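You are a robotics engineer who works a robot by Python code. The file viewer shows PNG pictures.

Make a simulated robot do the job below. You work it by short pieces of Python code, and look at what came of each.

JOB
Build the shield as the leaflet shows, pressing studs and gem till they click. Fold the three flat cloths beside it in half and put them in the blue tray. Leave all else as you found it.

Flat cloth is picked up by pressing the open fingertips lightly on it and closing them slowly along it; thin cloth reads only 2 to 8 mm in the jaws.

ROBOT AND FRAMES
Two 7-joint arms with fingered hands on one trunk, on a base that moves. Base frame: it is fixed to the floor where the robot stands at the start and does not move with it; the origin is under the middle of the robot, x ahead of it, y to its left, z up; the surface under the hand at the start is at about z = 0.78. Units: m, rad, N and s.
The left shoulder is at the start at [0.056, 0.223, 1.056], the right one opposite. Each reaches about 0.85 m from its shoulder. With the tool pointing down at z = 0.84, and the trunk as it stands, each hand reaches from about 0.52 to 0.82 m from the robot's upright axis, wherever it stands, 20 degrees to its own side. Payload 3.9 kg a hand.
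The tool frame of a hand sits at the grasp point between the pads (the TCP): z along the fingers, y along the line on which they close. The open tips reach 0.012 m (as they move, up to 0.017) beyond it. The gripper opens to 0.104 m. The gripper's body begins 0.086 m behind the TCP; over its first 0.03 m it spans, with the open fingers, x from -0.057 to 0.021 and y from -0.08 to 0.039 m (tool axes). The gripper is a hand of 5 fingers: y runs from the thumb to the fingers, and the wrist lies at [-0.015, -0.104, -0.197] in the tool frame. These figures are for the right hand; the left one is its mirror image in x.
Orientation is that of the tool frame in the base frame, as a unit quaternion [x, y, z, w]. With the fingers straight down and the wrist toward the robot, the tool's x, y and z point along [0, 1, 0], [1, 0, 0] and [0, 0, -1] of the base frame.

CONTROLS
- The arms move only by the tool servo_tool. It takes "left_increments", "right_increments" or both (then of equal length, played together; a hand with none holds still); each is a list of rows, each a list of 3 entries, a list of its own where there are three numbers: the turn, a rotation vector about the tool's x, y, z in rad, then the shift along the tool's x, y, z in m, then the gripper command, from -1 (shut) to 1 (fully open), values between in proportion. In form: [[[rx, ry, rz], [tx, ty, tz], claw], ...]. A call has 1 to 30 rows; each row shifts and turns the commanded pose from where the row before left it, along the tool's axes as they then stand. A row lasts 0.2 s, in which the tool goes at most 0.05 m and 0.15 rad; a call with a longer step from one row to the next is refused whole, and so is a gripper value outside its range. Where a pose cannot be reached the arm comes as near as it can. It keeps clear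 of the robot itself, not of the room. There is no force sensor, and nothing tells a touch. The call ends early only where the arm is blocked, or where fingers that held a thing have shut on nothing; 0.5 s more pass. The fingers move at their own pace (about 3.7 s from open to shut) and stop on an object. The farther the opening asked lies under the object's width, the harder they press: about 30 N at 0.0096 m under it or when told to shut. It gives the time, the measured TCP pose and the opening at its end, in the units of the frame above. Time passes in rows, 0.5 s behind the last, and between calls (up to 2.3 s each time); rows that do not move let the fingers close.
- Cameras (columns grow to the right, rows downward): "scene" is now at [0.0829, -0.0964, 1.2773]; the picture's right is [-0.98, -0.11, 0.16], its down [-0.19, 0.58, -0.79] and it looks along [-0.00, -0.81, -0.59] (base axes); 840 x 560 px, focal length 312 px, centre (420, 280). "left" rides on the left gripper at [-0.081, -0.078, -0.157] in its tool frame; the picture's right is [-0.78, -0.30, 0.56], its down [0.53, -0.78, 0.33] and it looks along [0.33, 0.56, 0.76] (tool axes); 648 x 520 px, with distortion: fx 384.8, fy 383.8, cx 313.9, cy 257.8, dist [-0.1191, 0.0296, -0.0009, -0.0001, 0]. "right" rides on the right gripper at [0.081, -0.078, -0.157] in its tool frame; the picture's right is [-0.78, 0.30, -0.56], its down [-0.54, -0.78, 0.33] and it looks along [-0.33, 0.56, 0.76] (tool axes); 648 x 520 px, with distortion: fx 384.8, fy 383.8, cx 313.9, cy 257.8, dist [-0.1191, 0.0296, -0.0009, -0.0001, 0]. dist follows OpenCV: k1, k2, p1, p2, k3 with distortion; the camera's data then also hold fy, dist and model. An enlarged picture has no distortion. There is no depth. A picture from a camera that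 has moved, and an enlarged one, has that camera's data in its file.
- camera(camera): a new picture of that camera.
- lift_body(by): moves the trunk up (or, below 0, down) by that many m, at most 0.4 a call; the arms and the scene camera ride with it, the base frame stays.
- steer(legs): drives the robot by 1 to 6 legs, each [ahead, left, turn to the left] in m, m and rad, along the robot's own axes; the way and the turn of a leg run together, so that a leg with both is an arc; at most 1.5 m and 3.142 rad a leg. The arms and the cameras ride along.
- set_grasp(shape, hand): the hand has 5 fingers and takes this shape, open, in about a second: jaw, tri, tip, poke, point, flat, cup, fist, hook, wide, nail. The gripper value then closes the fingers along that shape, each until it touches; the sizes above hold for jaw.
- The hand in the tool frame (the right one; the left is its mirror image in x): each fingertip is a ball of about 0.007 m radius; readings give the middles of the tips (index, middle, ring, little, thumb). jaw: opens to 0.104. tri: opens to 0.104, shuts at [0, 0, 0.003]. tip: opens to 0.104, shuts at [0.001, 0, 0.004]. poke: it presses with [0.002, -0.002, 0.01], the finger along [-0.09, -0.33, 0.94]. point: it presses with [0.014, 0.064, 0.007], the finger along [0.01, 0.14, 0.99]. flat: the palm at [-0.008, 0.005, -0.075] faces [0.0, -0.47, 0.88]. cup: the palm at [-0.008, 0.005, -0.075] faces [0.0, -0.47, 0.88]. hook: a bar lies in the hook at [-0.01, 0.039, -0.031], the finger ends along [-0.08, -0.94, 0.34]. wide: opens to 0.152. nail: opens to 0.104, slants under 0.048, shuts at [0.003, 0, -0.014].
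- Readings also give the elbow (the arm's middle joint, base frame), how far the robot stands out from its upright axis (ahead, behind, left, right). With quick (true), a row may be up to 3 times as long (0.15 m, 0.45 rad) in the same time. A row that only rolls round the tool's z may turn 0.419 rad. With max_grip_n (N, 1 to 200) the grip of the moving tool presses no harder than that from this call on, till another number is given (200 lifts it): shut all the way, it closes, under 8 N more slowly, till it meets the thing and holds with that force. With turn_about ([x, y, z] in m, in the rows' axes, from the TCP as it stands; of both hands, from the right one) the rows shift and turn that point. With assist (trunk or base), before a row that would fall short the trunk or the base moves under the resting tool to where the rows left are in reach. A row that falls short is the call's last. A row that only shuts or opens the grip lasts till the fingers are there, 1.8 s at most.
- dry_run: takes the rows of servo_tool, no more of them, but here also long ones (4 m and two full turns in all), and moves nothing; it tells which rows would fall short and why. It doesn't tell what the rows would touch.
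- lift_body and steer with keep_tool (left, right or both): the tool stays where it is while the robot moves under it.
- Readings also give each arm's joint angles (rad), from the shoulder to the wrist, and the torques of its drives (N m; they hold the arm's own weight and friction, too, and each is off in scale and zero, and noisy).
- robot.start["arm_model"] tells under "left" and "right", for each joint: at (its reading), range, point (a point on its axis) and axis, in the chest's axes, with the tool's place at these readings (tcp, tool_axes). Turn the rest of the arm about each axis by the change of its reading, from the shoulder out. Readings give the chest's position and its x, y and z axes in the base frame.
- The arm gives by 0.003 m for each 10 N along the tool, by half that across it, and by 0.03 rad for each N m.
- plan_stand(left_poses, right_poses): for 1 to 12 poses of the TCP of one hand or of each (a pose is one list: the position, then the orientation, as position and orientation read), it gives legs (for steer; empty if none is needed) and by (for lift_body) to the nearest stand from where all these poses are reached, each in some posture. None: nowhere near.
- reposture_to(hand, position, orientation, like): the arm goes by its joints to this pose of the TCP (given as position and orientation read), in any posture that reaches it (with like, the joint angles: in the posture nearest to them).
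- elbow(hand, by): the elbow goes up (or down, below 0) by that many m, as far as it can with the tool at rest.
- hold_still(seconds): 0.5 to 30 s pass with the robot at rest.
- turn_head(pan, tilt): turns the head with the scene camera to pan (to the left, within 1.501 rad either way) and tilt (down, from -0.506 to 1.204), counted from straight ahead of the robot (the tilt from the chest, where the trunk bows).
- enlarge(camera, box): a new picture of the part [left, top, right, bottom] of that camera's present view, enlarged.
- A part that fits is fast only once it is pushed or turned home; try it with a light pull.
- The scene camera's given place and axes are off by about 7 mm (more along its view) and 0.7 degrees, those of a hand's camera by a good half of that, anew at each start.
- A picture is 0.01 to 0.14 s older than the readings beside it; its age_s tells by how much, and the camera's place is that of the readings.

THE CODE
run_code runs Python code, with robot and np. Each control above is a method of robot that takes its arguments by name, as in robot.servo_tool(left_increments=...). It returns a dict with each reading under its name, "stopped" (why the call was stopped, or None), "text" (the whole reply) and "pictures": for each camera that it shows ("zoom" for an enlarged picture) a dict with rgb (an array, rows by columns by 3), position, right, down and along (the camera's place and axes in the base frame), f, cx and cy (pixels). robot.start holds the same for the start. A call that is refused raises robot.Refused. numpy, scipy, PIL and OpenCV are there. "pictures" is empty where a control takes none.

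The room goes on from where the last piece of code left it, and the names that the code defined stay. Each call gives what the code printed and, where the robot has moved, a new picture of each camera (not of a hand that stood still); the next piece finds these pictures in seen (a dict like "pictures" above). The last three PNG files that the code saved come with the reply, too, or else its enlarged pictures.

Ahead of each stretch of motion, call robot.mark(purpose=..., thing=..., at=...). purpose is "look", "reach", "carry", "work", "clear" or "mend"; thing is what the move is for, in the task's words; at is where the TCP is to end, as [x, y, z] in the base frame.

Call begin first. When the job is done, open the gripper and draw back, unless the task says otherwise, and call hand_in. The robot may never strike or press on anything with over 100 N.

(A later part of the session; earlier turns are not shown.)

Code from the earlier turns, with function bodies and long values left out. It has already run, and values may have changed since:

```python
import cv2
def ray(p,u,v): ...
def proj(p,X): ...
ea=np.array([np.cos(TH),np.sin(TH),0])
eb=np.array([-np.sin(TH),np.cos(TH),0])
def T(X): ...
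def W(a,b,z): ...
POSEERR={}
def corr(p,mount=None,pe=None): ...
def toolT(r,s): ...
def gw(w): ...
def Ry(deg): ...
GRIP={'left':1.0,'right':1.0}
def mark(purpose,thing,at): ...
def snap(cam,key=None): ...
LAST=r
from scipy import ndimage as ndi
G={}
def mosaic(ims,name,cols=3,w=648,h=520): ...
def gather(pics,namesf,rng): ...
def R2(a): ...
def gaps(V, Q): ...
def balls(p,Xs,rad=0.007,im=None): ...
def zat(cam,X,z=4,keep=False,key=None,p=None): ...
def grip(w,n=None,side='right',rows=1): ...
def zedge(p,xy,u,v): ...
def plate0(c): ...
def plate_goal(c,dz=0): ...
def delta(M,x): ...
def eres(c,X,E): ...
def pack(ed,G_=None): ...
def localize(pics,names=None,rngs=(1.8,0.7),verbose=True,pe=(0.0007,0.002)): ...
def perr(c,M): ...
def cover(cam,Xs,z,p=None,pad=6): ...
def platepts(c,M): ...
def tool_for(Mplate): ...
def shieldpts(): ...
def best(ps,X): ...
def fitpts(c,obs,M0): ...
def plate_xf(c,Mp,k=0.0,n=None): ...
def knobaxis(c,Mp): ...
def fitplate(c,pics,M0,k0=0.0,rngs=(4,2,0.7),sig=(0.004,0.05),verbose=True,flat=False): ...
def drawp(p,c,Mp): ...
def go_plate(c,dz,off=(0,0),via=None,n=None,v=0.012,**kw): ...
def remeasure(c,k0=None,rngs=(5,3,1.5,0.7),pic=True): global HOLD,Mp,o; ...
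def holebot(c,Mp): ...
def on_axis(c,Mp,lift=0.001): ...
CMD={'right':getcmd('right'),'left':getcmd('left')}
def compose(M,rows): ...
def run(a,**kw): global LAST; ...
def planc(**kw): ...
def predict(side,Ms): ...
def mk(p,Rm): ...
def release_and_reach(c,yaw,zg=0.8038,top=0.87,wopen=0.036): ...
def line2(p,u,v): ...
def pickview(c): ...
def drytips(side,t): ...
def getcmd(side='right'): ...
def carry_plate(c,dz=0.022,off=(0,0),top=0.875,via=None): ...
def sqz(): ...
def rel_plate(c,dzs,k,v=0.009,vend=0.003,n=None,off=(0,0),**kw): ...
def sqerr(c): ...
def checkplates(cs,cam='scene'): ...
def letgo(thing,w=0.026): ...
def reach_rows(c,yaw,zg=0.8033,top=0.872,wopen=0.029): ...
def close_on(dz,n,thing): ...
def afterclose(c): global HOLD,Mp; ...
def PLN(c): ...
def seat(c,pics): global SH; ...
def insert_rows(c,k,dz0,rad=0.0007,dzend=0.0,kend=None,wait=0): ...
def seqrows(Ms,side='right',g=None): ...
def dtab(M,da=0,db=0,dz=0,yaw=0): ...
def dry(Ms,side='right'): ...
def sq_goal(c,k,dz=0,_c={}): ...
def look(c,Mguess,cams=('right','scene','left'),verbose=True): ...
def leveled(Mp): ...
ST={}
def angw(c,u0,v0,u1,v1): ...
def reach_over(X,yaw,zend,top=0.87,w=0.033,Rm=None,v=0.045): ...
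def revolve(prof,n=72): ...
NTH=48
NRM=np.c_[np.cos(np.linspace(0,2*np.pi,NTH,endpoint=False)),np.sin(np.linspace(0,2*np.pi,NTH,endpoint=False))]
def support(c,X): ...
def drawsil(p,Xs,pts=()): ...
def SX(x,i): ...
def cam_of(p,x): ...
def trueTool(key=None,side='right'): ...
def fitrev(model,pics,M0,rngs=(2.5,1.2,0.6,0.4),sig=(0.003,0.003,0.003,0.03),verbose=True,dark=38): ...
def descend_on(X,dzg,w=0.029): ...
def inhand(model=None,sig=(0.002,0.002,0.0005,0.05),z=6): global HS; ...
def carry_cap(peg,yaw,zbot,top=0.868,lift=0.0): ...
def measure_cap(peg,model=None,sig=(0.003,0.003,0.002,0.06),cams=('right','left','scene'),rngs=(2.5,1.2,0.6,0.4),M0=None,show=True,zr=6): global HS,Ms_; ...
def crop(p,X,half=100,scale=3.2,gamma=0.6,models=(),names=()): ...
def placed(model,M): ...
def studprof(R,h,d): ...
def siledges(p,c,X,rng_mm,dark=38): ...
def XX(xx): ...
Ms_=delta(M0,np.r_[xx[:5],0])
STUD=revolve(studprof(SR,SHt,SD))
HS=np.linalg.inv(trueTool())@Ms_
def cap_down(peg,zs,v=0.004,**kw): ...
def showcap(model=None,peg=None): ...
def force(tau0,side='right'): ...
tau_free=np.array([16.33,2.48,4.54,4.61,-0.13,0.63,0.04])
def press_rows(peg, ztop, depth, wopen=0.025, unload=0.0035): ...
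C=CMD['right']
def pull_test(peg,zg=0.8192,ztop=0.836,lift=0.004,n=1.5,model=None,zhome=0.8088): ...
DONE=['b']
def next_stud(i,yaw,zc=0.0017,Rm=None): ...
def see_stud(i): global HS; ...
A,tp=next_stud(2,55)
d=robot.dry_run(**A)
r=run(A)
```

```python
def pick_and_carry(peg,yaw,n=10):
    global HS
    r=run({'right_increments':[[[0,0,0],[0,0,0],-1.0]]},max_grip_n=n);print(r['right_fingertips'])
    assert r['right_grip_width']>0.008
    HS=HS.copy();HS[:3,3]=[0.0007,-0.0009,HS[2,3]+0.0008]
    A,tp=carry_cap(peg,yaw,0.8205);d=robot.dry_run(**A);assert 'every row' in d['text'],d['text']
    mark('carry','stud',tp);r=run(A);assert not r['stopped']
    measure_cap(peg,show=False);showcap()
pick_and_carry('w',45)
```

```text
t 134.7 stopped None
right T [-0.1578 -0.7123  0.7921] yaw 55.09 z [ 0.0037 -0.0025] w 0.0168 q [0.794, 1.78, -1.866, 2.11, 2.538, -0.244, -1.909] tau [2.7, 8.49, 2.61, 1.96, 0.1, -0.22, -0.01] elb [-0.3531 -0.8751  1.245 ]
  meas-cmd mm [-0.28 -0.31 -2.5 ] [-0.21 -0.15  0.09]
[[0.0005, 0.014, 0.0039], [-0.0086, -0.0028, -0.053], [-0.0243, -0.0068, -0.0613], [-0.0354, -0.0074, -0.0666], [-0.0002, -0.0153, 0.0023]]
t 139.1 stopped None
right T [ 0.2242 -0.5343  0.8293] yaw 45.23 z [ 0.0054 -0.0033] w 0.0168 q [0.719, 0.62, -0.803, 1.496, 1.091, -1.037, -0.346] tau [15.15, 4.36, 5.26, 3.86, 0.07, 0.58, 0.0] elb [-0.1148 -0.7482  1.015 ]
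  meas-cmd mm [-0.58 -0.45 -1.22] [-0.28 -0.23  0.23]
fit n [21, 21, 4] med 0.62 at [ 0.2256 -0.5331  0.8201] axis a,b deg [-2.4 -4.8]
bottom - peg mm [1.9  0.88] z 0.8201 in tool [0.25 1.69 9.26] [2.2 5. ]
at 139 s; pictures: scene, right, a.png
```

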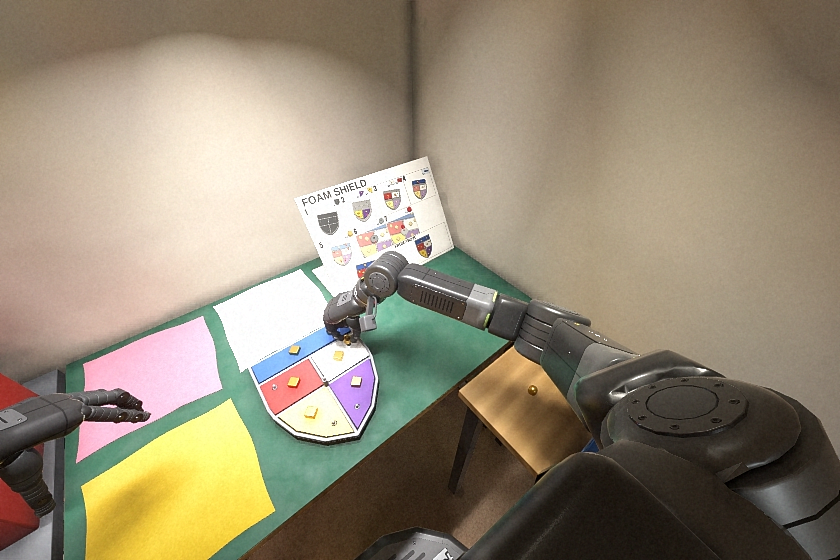

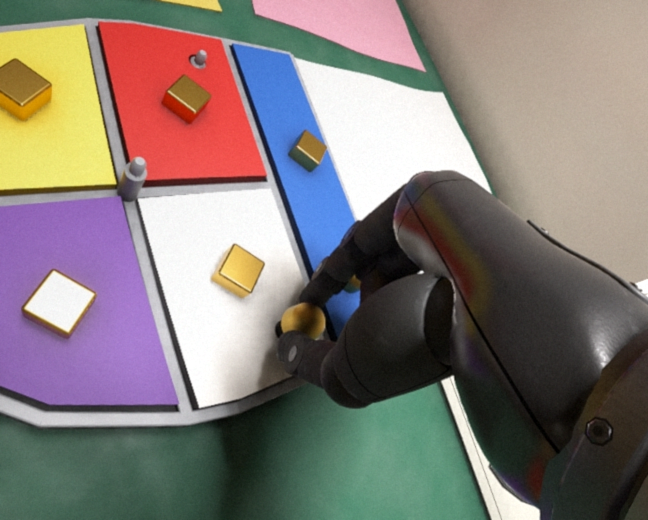

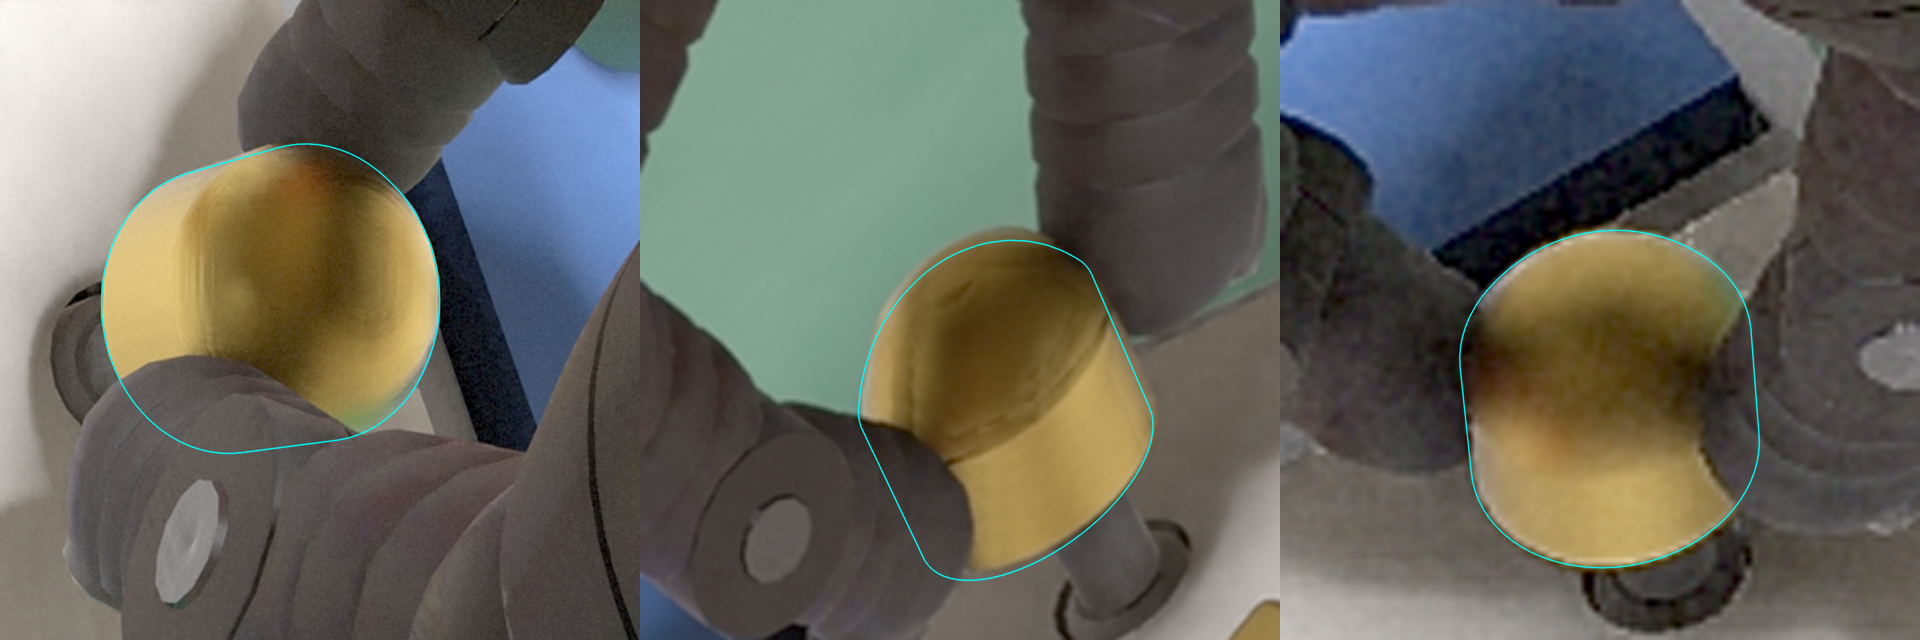

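```python
OCC=[]
def setocc():
    Mt=trueTool();tp_=np.array(LAST['right_fingertips']);OCC.clear()
    for tip,d,r0,r1 in ((tp_[0],[0,0.018,-0.024],0.0066,0.010),(tp_[4]+[0,0.001,0],[0,-0.014,-0.030],0.0080,0.012)):
        for t in np.linspace(0,1.6,12): OCC.append((Mt[:3,:3]@(tip+t*np.array(d))+Mt[:3,3],r0+(r1-r0)*min(1,t*1.5)))
def siledges(p,c,X,rng_mm,dark=True):
    im=p.get('_g')
    if im is None:im=p['_g']=np.log(ndi.gaussian_filter(p['rgb'].astype(np.float32),(1.0,1.0,0))+8)
    H,Wd=im.shape[:2];h,uv=support(c,X);dep=(X.mean(0)-c['position'])@c['along'];rg=max(2.5,rng_mm*1e-3*c['f']/dep);out=[]
    for i in range(NTH):
        n=NRM[i];t=np.array([-n[1],n[0]]);ss=np.arange(-rg-3,rg+3.01,0.5);pp=uv[i]+ss[:,None]*n
        if pp.min()<3 or pp[:,0].max()>Wd-4 or pp[:,1].max()>H-4:continue
        if dark and OCC:
            o_,d_=ray(c,*uv[i])
            if any(np.linalg.norm(np.cross(Xo-o_,d_))<ro for Xo,ro in OCC):continue
        pr=sum(np.stack([ndi.map_coordinates(im[...,k],[(pp+w*t)[:,1],(pp+w*t)[:,0]],order=1) for k in range(3)],1) for w in(-1.5,0,1.5))/3
        m=pr.mean(1,keepdims=True);ft=np.c_[(pr-m)*1.2,m*1.0]
        gr=np.linalg.norm(np.gradient(ft,axis=0),axis=1)*2;cand=[j for j in range(6,len(ss)-6) if gr[j]>=max(0.03,0.55*gr[6:-6].max()) and gr[j]>=gr[j-1] and gr[j]>gr[j+1]]
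        if not cand:continue
        j=min(cand,key=lambda j:abs(ss[j]))
        a_,b_,d_=gr[j-1:j+2];off=0.5*(a_-d_)/(a_-2*b_+d_);e=uv[i]+(ss[j]+0.5*off)*n
        out.append((i,e@n,e))
    return out
def measure_cap(peg,model=None,sig=(0.003,0.003,0.002,0.05),cams=('right','left','scene'),rngs=(2.5,1.5,1.0,0.6,0.4),M0=None,zr=6,show=None):
    global HS,Ms_
    model=STUD if model is None else model
    for cam in cams:
        p=snap(cam);localize(cover(cam,shieldpts(),{'right':2.2,'scene':5,'left':3.5}[cam],p),verbose=False)
    Mt=trueTool();setocc();M0=Mt@HS if M0 is None else M0
    pics=[zat(cam,M0[:3,3]+[0,0,0.005],zr if cam=='right' else 6) for cam in cams]
    Ms_=fitrev(model,pics,M0,sig=sig,rngs=rngs);HS=np.linalg.inv(Mt)@Ms_
    print('bottom - peg mm',((T(Ms_[:3,3])[:2]-G['peg_'+peg])*1e3).round(2),'z %.4f'%Ms_[2,3],'in tool',(HS[:3,3]*1e3).round(2),np.degrees(-HS[:2,2]).round(1))
    measure_cap.pics=pics;showcap(model)
def showcap(model=None):
    model=STUD if model is None else model;pics=measure_cap.pics;X=placed(model,Ms_);ims=[]
    for p in pics:
        c=corr(p);sz=np.ptp(proj(c,X),axis=0).max();half=int(min(250,sz*0.9));q=crop(p,X.mean(0),half,256/half,models=[X]);cq=corr(q);im=q['rgb']
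        for e in siledges(p,c,X,0.4):
            o_,d_=ray(c,*e[2]);u,v=proj(cq,o_+d_*0.3)[0];cv2.circle(im,(int(round(u)),int(round(v))),2,(255,0,0),-1)
        ims.append(im)
    mosaic(ims,'a.png',len(ims),512,512)
measure_cap('w',M0=mk(Ms_[:3,3],np.eye(3)))
```

```text
fit n [24, 32, 31] med 0.39 at [ 0.2252 -0.5332  0.8207] axis a,b deg [-3.1 -3.7]
bottom - peg mm [1.54 0.81] z 0.8207 in tool [0.45 1.39 8.63] [0.9 4.7]
at 139 s; pictures: a.png
```

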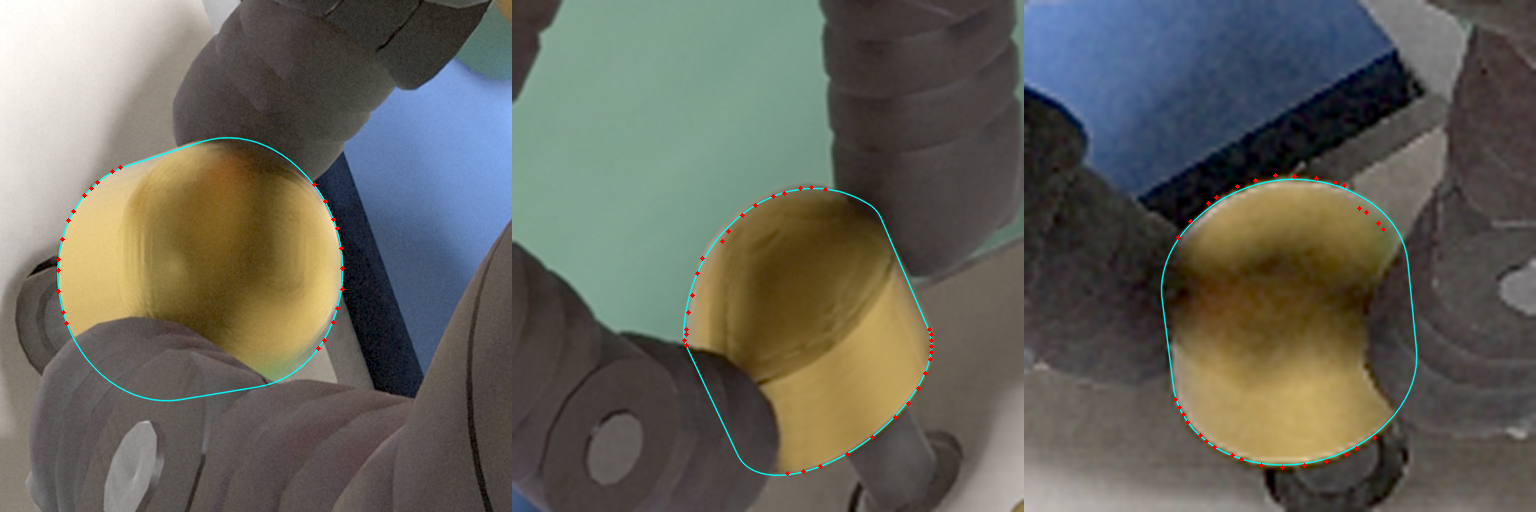

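```python
def put_rows(peg,zbot=0.8104,zclear=0.8182):
    C=CMD['right'];mid=Ms_[:3,3]+Ms_[:3,2]*0.002;d=W(*G['peg_'+peg],0)-mid
    zs=[min(Ms_[2,3],zclear+0.001),zclear,zclear-0.003,zbot+0.002,zbot]
    return [delta(C,np.r_[d[:2],z-Ms_[2,3],0,0,0]) for z in zs]
def press_seq(peg,C,zcmd,ztouch=0.8335,wopen=0.026):
    Mt=trueTool();off=CMD['right'][:3,3]-Mt[:3,3];ctr=W(*G['peg_'+peg],0)-C[:3,:3]@np.array([0.0003,-0.0008,0])+off
    def at(z,f=1):
        M=C.copy();M[:2,3]=C[:2,3]*(1-f)+ctr[:2]*f;M[2,3]=z;return M
    z0=C[2,3];zh=ztouch+0.004+off[2];zc=zcmd+off[2]
    Ms=[at(z0,0),at(z0+(zh-z0)*0.3,0),at(z0+(zh-z0)*0.7,0.5),at(zh),at(zh)]+[at(z) for z in np.linspace(ztouch+off[2]-0.001,zc,4)]
    gs=[gw(wopen)]*3+[-1.0]*6;return Ms,gs
def put_and_press(peg,zcmd,thing='stud',dzs=0.0):
    global tau_free
    tau_free=np.array(LAST['right_joint torques']);Mp_=put_rows(peg,0.8104+dzs,0.8182+dzs);Ms,gs=press_seq(peg,Mp_[-1],zcmd+dzs,0.8335+dzs)
    mark('carry',thing,Mp_[-1][:3,3]);r=run(seqrows(Mp_))
    A=seqrows(Ms)
    for row,g in zip(A['right_increments'],gs):row[2]=g
    A['right_increments'][0][:2]=[[0,0,0],[0,0,0]];A['right_increments'][4][:2]=[[0,0,0],[0,0,0]]
    return A,Ms[-1]
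A,Mend=put_and_press('w',0.8178)
measure_cap('w',rngs=(2,1,0.6,0.4))
ok=np.linalg.norm(T(Ms_[:3,3])[:2]-G['peg_w'])<0.0012 and Ms_[2,3]<0.812
if ok:
    mark('work','stud',Mend[:3,3]);r=run(A,max_grip_n=30);print(r['right_fingertips'],force(tau_free))
    measure_cap('w',M0=mk(W(*G['peg_w'],0.8092),np.eye(3)),rngs=(1.5,1,0.6,0.4))
```

```text
t 140.4 stopped None
right T [ 0.2231 -0.5351  0.8189] yaw 45.23 z [ 0.0035 -0.0028] w 0.0168 q [0.705, 0.614, -0.806, 1.478, 1.087, -1.018, -0.361] tau [15.94, 3.85, 5.11, 3.71, 0.13, 0.68, 0.01] elb [-0.1164 -0.7467  1.011 ]
  meas-cmd mm [-0.24 -0.58 -1.34] [-0.22 -0.13  0.23]
fit n [22, 29, 30] med 0.22 at [ 0.2244 -0.534   0.8104] axis a,b deg [-3.2 -5. ]
bottom - peg mm [0.69 0.04] z 0.8104 in tool [0.06 1.7  8.82] [1.7 5.8]
t 143.6 stopped None
right T [ 0.2257 -0.5323  0.8284] yaw 45.24 z [0.0106 0.0017] w 0.0012 q [0.717, 0.609, -0.799, 1.48, 1.089, -1.026, -0.356] tau [8.0, 3.55, 0.36, 0.32, -0.45, -0.56, -0.08] elb [-0.1136 -0.7457  1.013 ]
  meas-cmd mm [0.97 0.76 9.39] [-0.11 -0.61  0.23]
[[0.0016, 0.0058, 0.0037], [-0.0094, -0.0034, -0.0497], [-0.0249, -0.0058, -0.0583], [-0.0361, -0.0068, -0.0641], [-0.0004, -0.0123, 0.0039]] [  2.9744   1.3775 -15.8106]
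fit n [20, 25, 24] med 0.29 at [ 0.2237 -0.5342  0.8087] axis a,b deg [1.4 1. ]
bottom - peg mm [ 0.05 -0.16] z 0.8087 in tool [ 0.48 -2.8  19.88] [ 0.9 -2.2]
at 144 s; pictures: scene, right, a.png
```

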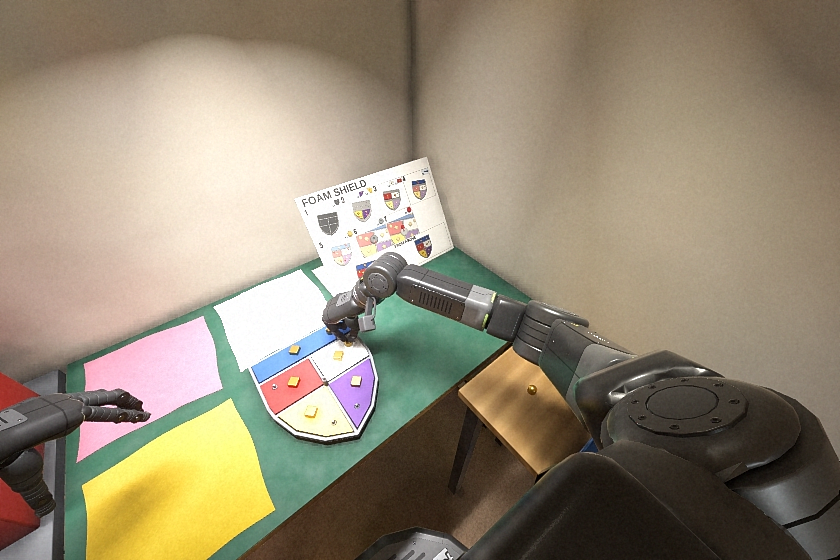

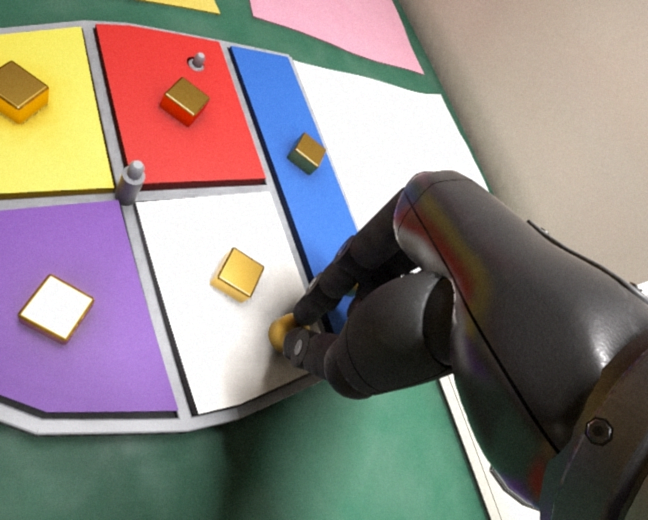

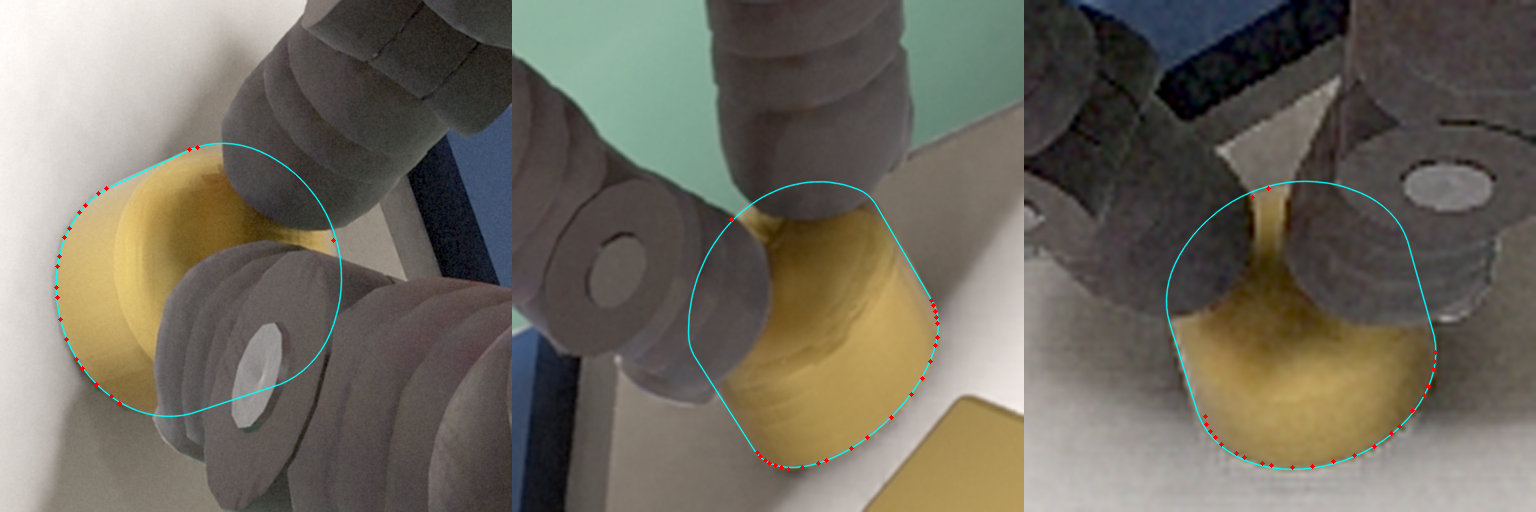

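```python
def pull_check(peg,thing='stud',dzs=0.0,model=None,zhome=0.8088):
    C=CMD['right'];zt=LAST['right_position'][2]+0.002;ctr=W(*G['peg_'+peg],0)-C[:3,:3]@np.array([0.0007,-0.0005,0])+0.0004*(ea+eb);zg=0.8192+dzs
    def at(z,f=1):
        M=C.copy();M[:2,3]=C[:2,3]*(1-f)+ctr[:2]*f;M[2,3]=z;return M
    A=seqrows([at((C[2,3]+zt)/2,0),at(zt,0),at(zt,0),at((zt+zg)/2),at(zg)])
    for i,row in enumerate(A['right_increments']): row[2]=-1.0 if i==0 else gw(0.027)
    A['right_increments'][2][:2]=[[0,0,0],[0,0,0]]
    mark('work',thing,at(zg+0.004)[:3,3]);r=run(A)
    r=run({'right_increments':[[[0,0,0],[0,0,0],-1.0]]*2+[[[0,0,0],(C[:3,:3].T@np.array([0,0,0.0013])).tolist(),-1.0]]*3},max_grip_n=2);print(r['right_fingertips'][0],r['right_fingertips'][4])
    measure_cap(peg,model,M0=mk(W(*G['peg_'+peg],zhome+0.001),np.eye(3)),rngs=(3.5,2,1,0.6,0.4))
pull_check('w')
```

```text
t 144.9 stopped None
right T [ 0.2245 -0.5343  0.8177] yaw 45.23 z [0. 0.] w 0.0267 q [0.707, 0.607, -0.803, 1.466, 1.091, -1.019, -0.368] tau [15.03, 3.92, 4.98, 3.9, 0.11, 0.73, -0.03] elb [-0.1149 -0.7451  1.011 ]
  meas-cmd mm [-0.38 -0.56 -1.5 ] [ 0.   -0.    0.23]
t 146.8 stopped None
right T [ 0.2243 -0.5347  0.8206] yaw 45.23 z [0. 0.] w 0.0159 q [0.709, 0.611, -0.801, 1.475, 1.091, -1.025, -0.363] tau [16.81, 4.47, 6.01, 4.66, 0.21, 0.67, 0.08] elb [-0.1155 -0.7464  1.012 ]
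  meas-cmd mm [-0.57 -0.94 -2.5 ] [ 0.   -0.    0.23]
[0.0012, 0.0143, 0.0043] [-0.0001, -0.0168, 0.0031]
fit n [27, 33, 36] med 0.35 at [ 0.224  -0.534   0.8085] axis a,b deg [-1.5 -0.6]
bottom - peg mm [ 0.37 -0.01] z 0.8085 in tool [ 0.98  0.21 12.18] [-0.5  1.4]
at 147 s; pictures: scene, right, a.png
```

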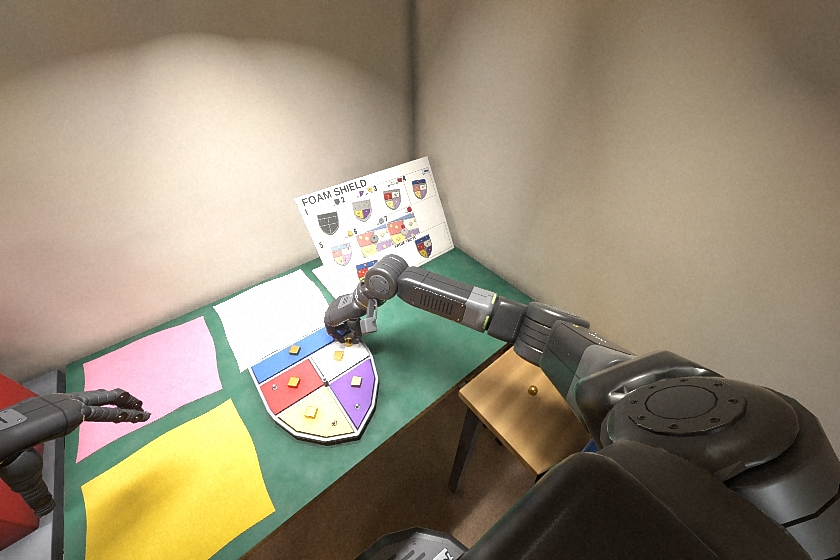

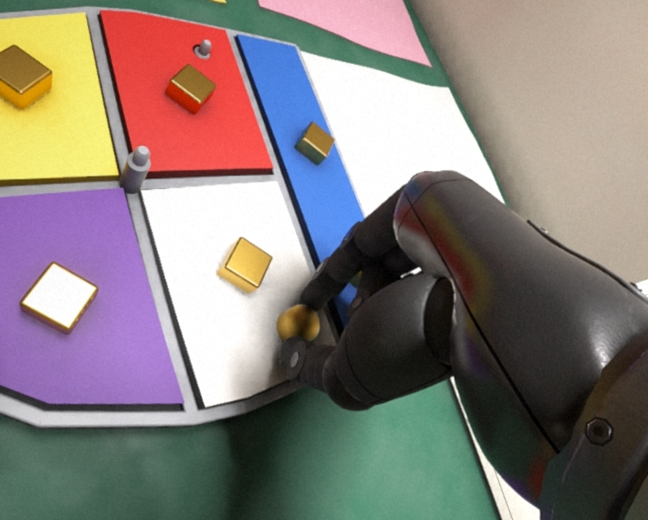

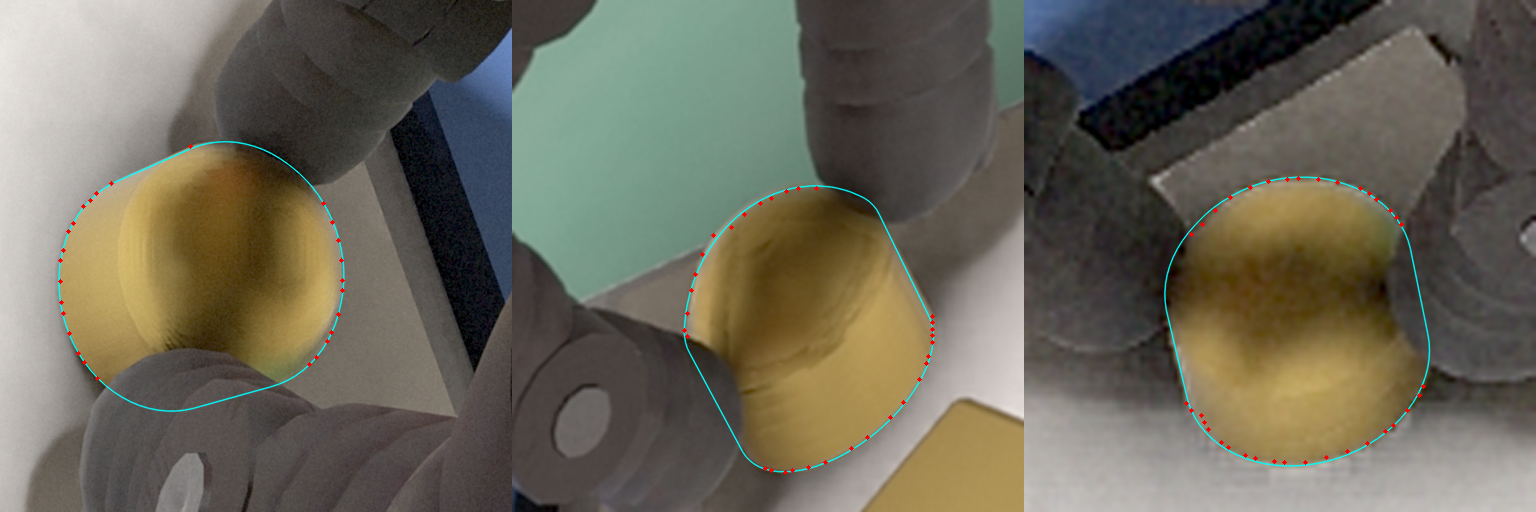

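```python
DONE.append('w');GRIP['right']=gw(0.027)
A,tp=next_stud(3,10);d=robot.dry_run(**A);assert 'every row' in d['text'],d['text']
letgo('stud',0.027);OCC.clear()
mark('reach','stud',tp);r=run(A);see_stud(3)
good=abs(HS[0,3]-0.0005)<0.0018 and abs(HS[1,3])<0.003 and 0.0085<HS[2,3]<0.012
if good: pick_and_carry('p',20)
```

```text
t 148.1 stopped None
right T [ 0.2244 -0.5349  0.8214] yaw 45.23 z [0. 0.] w 0.0261 q [0.71, 0.611, -0.801, 1.475, 1.091, -1.026, -0.363] tau [15.23, 4.05, 5.16, 4.17, 0.15, 0.65, 0.03] elb [-0.1145 -0.746   1.012 ]
  meas-cmd mm [-0.5  -1.13 -1.7 ] [ 0.   -0.    0.23]
t 152.4 stopped None
right T [-0.1188 -0.7885  0.7923] yaw 10.17 z [-0.0007  0.0027] w 0.0306 q [1.187, 1.868, -2.19, 2.075, -0.284, -0.101, 1.47] tau [1.7, 5.7, 3.7, 1.84, -0.05, 0.02, -0.03] elb [-0.3913 -0.8663  1.235 ]
  meas-cmd mm [ 0.02 -0.75 -2.3 ] [ 0.16 -0.01  0.17]
fit n [48] med 0.52 at [-0.1182 -0.7886  0.7824] axis a,b deg [0. 0.]
stud in tool [-0.2912  0.6029  9.9364]
t 154.0 stopped None
right T [-0.1189 -0.7883  0.7924] yaw 10.17 z [-0.0007  0.0027] w 0.0156 q [1.185, 1.868, -2.19, 2.077, -0.284, -0.103, 1.47] tau [1.63, 4.95, 3.55, 1.3, -0.08, 0.05, 0.01] elb [-0.3913 -0.8663  1.235 ]
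  meas-cmd mm [-0.05 -0.56 -2.2 ] [ 0.16 -0.01  0.17]
[[0.0005, 0.0129, 0.0041], [-0.0079, -0.0031, -0.0533], [-0.0252, -0.007, -0.0602], [-0.036, -0.0076, -0.0668], [-0.0003, -0.0172, 0.0034]]
t 157.9 stopped None
right T [ 0.0815 -0.4713  0.8298] yaw 19.82 z [-0.0027 -0.001 ] w 0.015 q [0.62, 0.785, -1.143, 2.15, 0.4, -1.187, 0.838] tau [11.02, 4.29, 4.77, 4.49, -0.54, 0.59, 0.04] elb [-0.16   -0.7855  1.019 ]
  meas-cmd mm [ 0.13 -0.49 -1.44] [-0.    0.16 -0.18]
fit n [23, 32, 14] med 0.40 at [ 0.0809 -0.4718  0.8198] axis a,b deg [-2.8 -1.5]
bottom - peg mm [ 0.65 -1.34] z 0.8198 in tool [-0.35  0.02  9.79] [0.4 3.3]
at 158 s; pictures: scene, right, a.png
```

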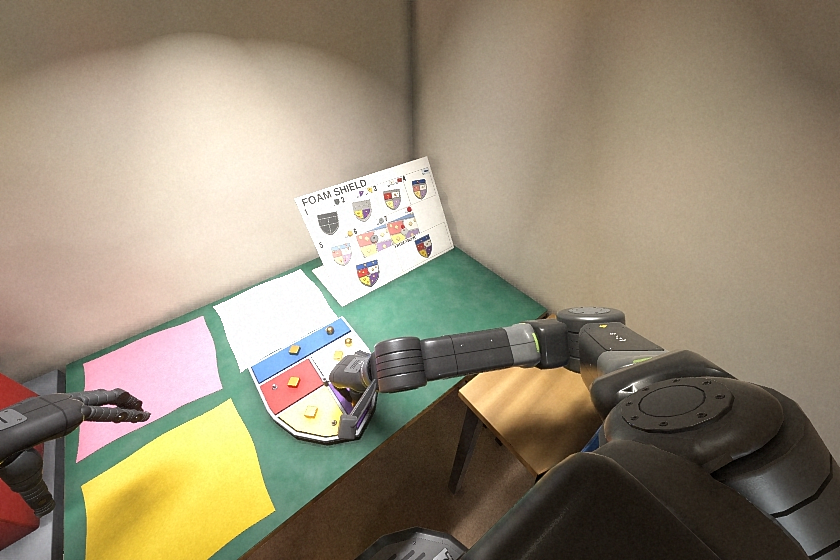

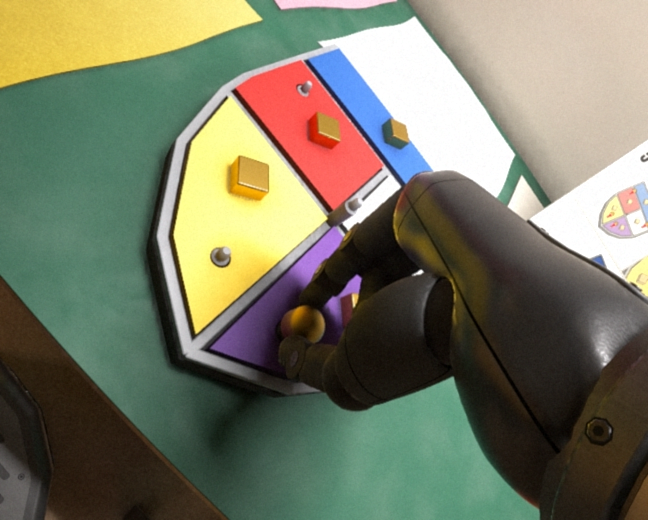

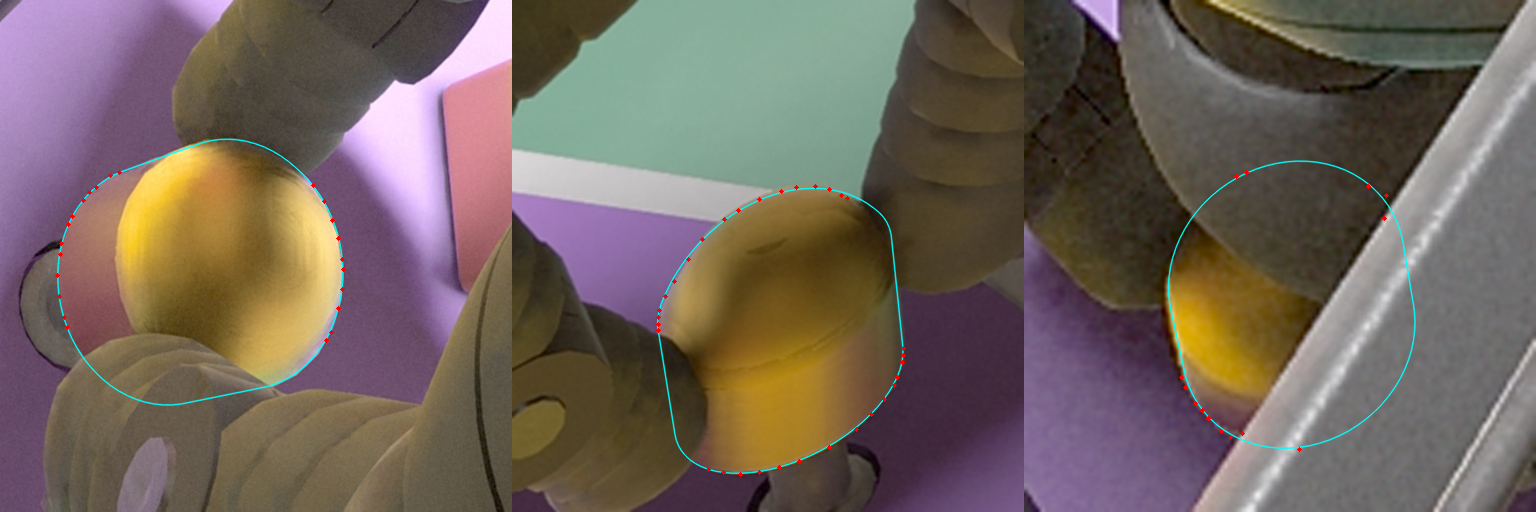

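```python
def finish_stud(peg,zcmd):
    A,Mend=put_and_press(peg,zcmd)
    measure_cap(peg,rngs=(2,1,0.6,0.4))
    if not(np.linalg.norm(T(Ms_[:3,3])[:2]-G['peg_'+peg])<0.0013 and Ms_[2,3]<0.812): print('NOT ON');return False
    mark('work','stud',Mend[:3,3]);r=run(A,max_grip_n=30);print(r['right_fingertips'][0],r['right_fingertips'][4],force(tau_free))
    measure_cap(peg,M0=mk(W(*G['peg_'+peg],0.8092),np.eye(3)),rngs=(1.5,1,0.6,0.4))
    if Ms_[2,3]>0.8092: print('NOT HOME');return False
    pull_check(peg);return True
finish_stud('p',0.8195)
```

```text
t 159.2 stopped None
right T [ 0.0811 -0.47    0.8202] yaw 19.82 z [-0.0009 -0.0018] w 0.015 q [0.604, 0.778, -1.15, 2.131, 0.377, -1.168, 0.84] tau [10.86, 3.45, 4.32, 4.01, -0.6, 0.56, 0.02] elb [-0.1629 -0.7833  1.015 ]
  meas-cmd mm [ 0.31 -0.52 -1.59] [-0.08  0.08 -0.18]
fit n [24, 32, 18] med 0.36 at [ 0.0805 -0.4704  0.8104] axis a,b deg [-3.1 -1.4]
bottom - peg mm [0.19 0.05] z 0.8104 in tool [-0.24 -0.05  9.68] [0.4 3.5]
t 162.4 stopped None
right T [ 0.0816 -0.4688  0.83  ] yaw 19.90 z [0.0106 0.0038] w 0.0 q [0.609, 0.778, -1.136, 2.147, 0.387, -1.18, 0.836] tau [4.95, 4.57, -0.45, -0.79, 0.29, -0.69, -0.09] elb [-0.1616 -0.7839  1.016 ]
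  meas-cmd mm [-0.14  1.08  8.9 ] [ 0.   -0.65 -0.1 ]
[0.0006, 0.0026, 0.0032] [-0.0011, -0.0068, 0.0037] [  4.8628   1.5035 -20.9469]
fit n [23, 23, 7] med 0.24 at [ 0.0803 -0.4708  0.8084] axis a,b deg [1.6 1.8]
bottom - peg mm [ 0.04 -0.28] z 0.8084 in tool [-1.57 -1.32 21.63] [-1.1 -2.7]
t 163.7 stopped None
right T [ 0.0809 -0.4711  0.8177] yaw 19.82 z [-0.0009 -0.0018] w 0.0276 q [0.592, 0.778, -1.141, 2.128, 0.374, -1.162, 0.833] tau [10.6, 3.51, 4.37, 4.41, -0.51, 0.51, 0.03] elb [-0.1651 -0.783   1.013 ]
  meas-cmd mm [-0.5  -0.54 -1.5 ] [-0.08  0.08 -0.18]
t 165.6 stopped None
right T [ 0.0811 -0.4715  0.8203] yaw 19.82 z [-0.0027 -0.001 ] w 0.0132 q [0.595, 0.78, -1.14, 2.133, 0.379, -1.168, 0.831] tau [12.04, 4.77, 5.33, 4.99, -0.56, 0.39, -0.03] elb [-0.1648 -0.784   1.014 ]
  meas-cmd mm [-0.27 -0.89 -2.8 ] [-0.    0.16 -0.18]
[0.0001, 0.0138, 0.0054] [0.0, -0.0158, 0.0027]
fit n [24, 33, 17] med 0.29 at [ 0.0804 -0.4708  0.8083] axis a,b deg [0. 0.]
bottom - peg mm [ 0.09 -0.29] z 0.8083 in tool [ 0.82  0.24 11.7 ] [-0.   0.1]
at 166 s; pictures: scene, right, a.png
```

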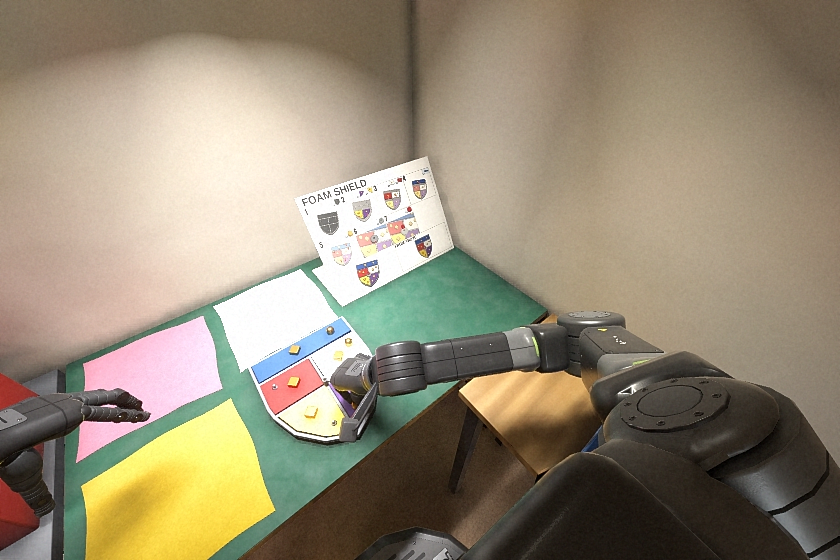

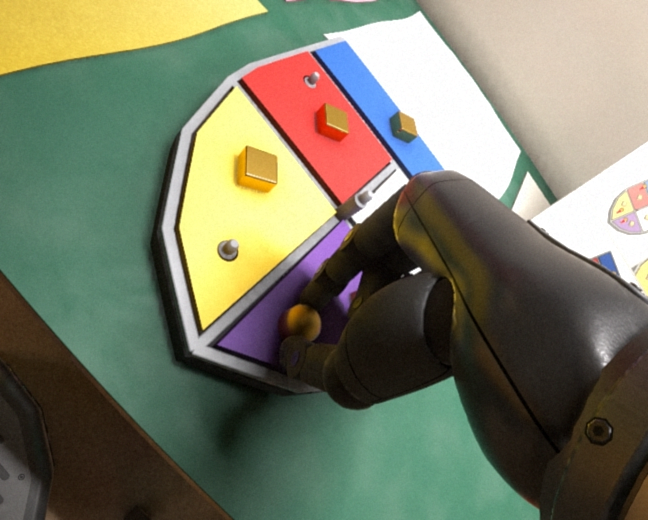

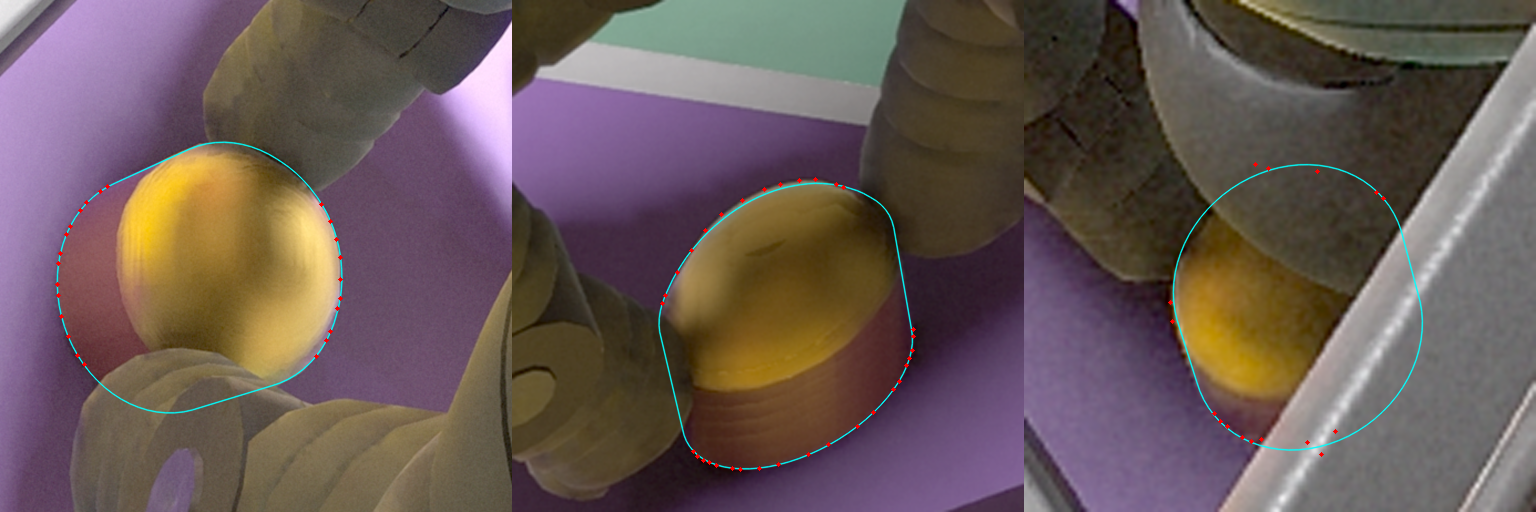

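```python
DONE.append('p');GRIP['right']=gw(0.027)
A,tp=next_stud(4,-3);d=robot.dry_run(**A);assert 'every row' in d['text'],d['text']
letgo('stud',0.027);OCC.clear()
mark('reach','stud',tp);r=run(A);see_stud(4)
good=abs(HS[0,3]-0.0005)<0.0018 and abs(HS[1,3])<0.003 and 0.0085<HS[2,3]<0.012
if good: pick_and_carry('y',-3)
```

```text
t 167.0 stopped None
right T [ 0.081  -0.4716  0.8214] yaw 19.82 z [-0.0009 -0.0018] w 0.0264 q [0.597, 0.78, -1.138, 2.135, 0.38, -1.169, 0.831] tau [10.89, 3.68, 4.6, 4.29, -0.55, 0.44, 0.04] elb [-0.1648 -0.784   1.014 ]
  meas-cmd mm [-0.43 -1.05 -1.7 ] [-0.08  0.08 -0.18]
t 170.5 stopped None
right T [-0.1013 -0.8667  0.7927] yaw -2.93 z [-0.0012 -0.0016] w 0.0303 q [1.15, 1.847, -2.096, 1.901, -0.209, -0.073, 1.618] tau [2.97, 6.84, 3.86, 0.31, -0.18, -0.12, 0.01] elb [-0.383  -0.8687  1.236 ]
  meas-cmd mm [-1.21 -1.7  -1.9 ] [-0.06  0.1   0.07]
fit n [48] med 0.61 at [-0.0994 -0.8662  0.7824] axis a,b deg [0. 0.]
stud in tool [ 0.6347  1.8834 10.3375]
t 172.9 stopped None
right T [-0.1004 -0.8657  0.7922] yaw -2.93 z [-0.0012 -0.0016] w 0.0147 q [1.155, 1.845, -2.101, 1.902, -0.209, -0.079, 1.618] tau [1.95, 6.2, 4.03, 0.57, -0.01, -0.08, -0.02] elb [-0.383  -0.8687  1.235 ]
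  meas-cmd mm [-0.31 -0.64 -2.4 ] [-0.06  0.1   0.07]
[[0.0, 0.0136, 0.0043], [-0.0085, -0.003, -0.0579], [-0.0253, -0.0063, -0.0651], [-0.0369, -0.0055, -0.0692], [-0.0004, -0.0143, 0.0029]]
t 177.4 stopped None
right T [ 0.0814 -0.4202  0.83  ] yaw -3.09 z [ 0.0044 -0.0008] w 0.0126 q [0.675, 0.524, -1.278, 2.11, 0.157, -1.59, 1.3] tau [11.53, 1.54, 4.52, 4.75, -0.81, 0.26, 0.01] elb [-0.1163 -0.717   0.987 ]
  meas-cmd mm [-0.24 -0.98 -1.64] [-0.13 -0.22 -0.09]
fit n [23, 33] med 0.50 at [ 0.0822 -0.4202  0.8203] axis a,b deg [-0.4  1.9]
bottom - peg mm [ 1.36 -1.72] z 0.8203 in tool [0.36 1.28 9.36] [-1.8  0.3]
at 177 s; pictures: scene, right, a.png
```

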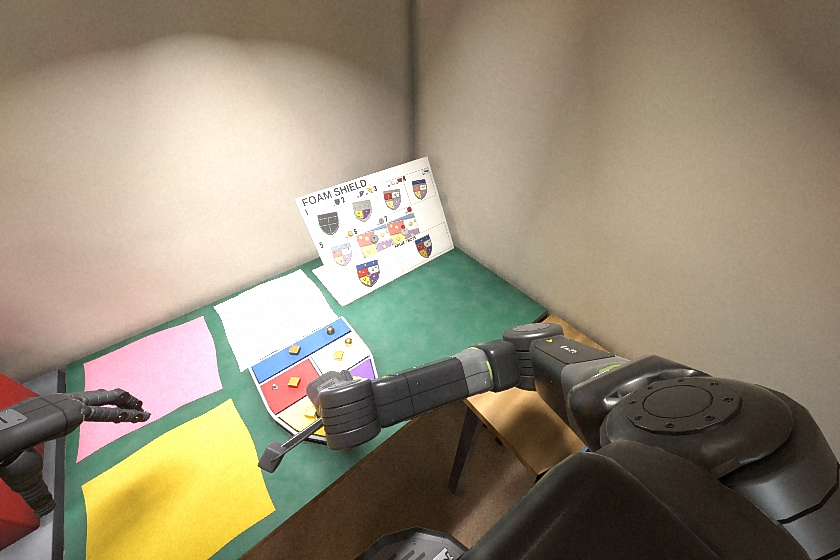

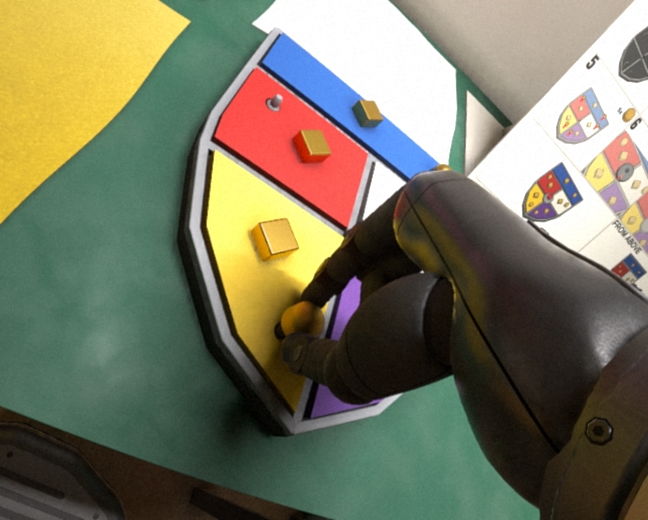

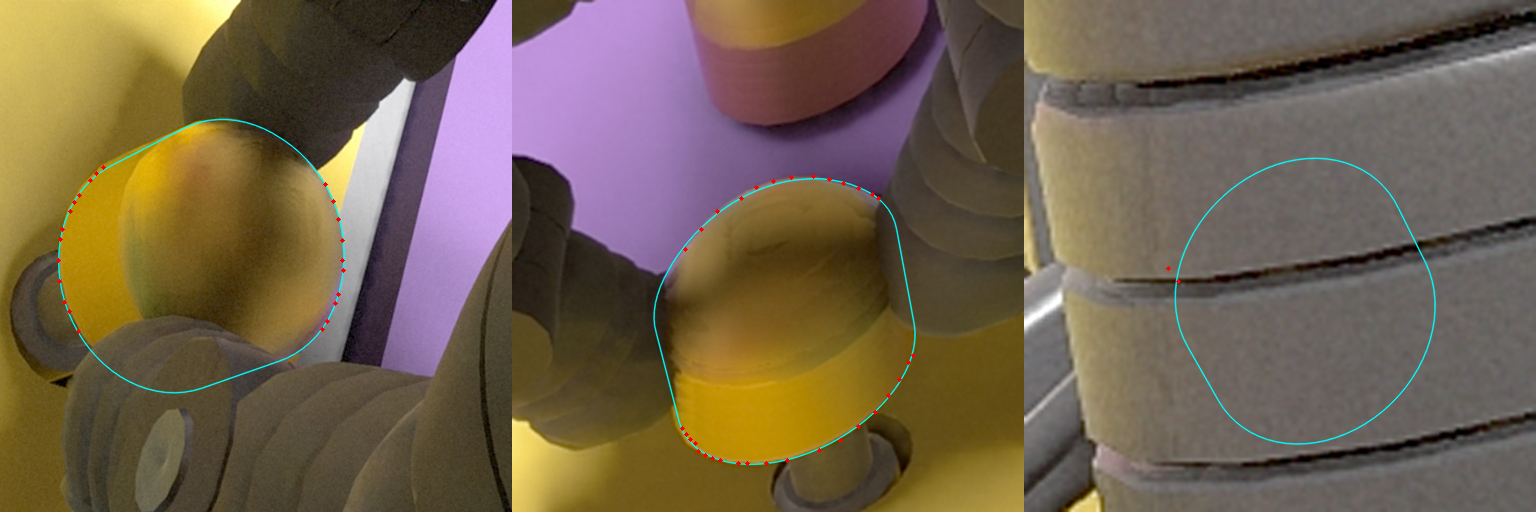

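```python
finish_stud('y',0.8198)
```

```text
t 178.9 stopped None
right T [ 0.0801 -0.4187  0.82  ] yaw -3.09 z [ 0.0044 -0.0008] w 0.0126 q [0.66, 0.52, -1.288, 2.091, 0.134, -1.569, 1.306] tau [11.14, 0.95, 3.7, 4.61, -0.65, 0.54, 0.07] elb [-0.1202 -0.7151  0.984 ]
  meas-cmd mm [-0.29 -1.1  -1.72] [-0.13 -0.22 -0.09]
fit n [24, 33, 4] med 0.57 at [ 0.0809 -0.4185  0.8105] axis a,b deg [-1.1  1.9]
bottom - peg mm [ 0.04 -0.01] z 0.8105 in tool [0.47 1.41 9.26] [-1.8  1. ]
t 182.1 stopped None
right T [ 0.083  -0.4174  0.8301] yaw -3.09 z [0.0136 0.0048] w 0.0 q [0.681, 0.518, -1.283, 2.1, 0.155, -1.58, 1.307] tau [5.5, 2.55, -0.59, -0.46, 1.05, -0.27, -0.11] elb [-0.1148 -0.7154  0.988 ]
  meas-cmd mm [0.56 0.17 8.34] [ 0.   -0.83 -0.09]
[0.0019, 0.0034, 0.0035] [-0.0005, -0.0073, 0.0029] [  4.1774   1.822  -20.9771]
fit n [22, 24] med 0.40 at [ 0.0806 -0.4186  0.8086] axis a,b deg [3.4 0.3]
bottom - peg mm [-0.2  -0.16] z 0.8086 in tool [-1.13 -2.   21.38] [-0.7 -4.1]
t 183.5 stopped None
right T [ 0.081  -0.4198  0.8177] yaw -2.93 z [0.0012 0.0016] w 0.0288 q [0.661, 0.524, -1.29, 2.084, 0.143, -1.559, 1.306] tau [11.84, 0.69, 4.22, 4.02, -0.7, 0.24, 0.02] elb [-0.1195 -0.717   0.985 ]
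  meas-cmd mm [-0.69 -1.03 -1.5 ] [ 0.06 -0.1   0.07]
t 185.4 stopped None
right T [ 0.081  -0.4198  0.8206] yaw -2.93 z [0.0012 0.0016] w 0.0165 q [0.665, 0.524, -1.286, 2.091, 0.148, -1.566, 1.304] tau [12.75, 1.37, 4.69, 5.0, -0.79, 0.19, -0.01] elb [-0.1186 -0.7167  0.985 ]
  meas-cmd mm [-0.69 -1.03 -2.5 ] [ 0.06 -0.1   0.07]
[0.0011, 0.0145, 0.0044] [-0.0009, -0.0158, 0.003]
fit n [27, 39] med 0.53 at [ 0.0811 -0.419   0.8088] axis a,b deg [-3.4  3.5]
bottom - peg mm [ 0.27 -0.48] z 0.8088 in tool [ 1.01  0.57 11.53] [-3.3  3.5]
at 185 s; pictures: scene, right, a.png
```

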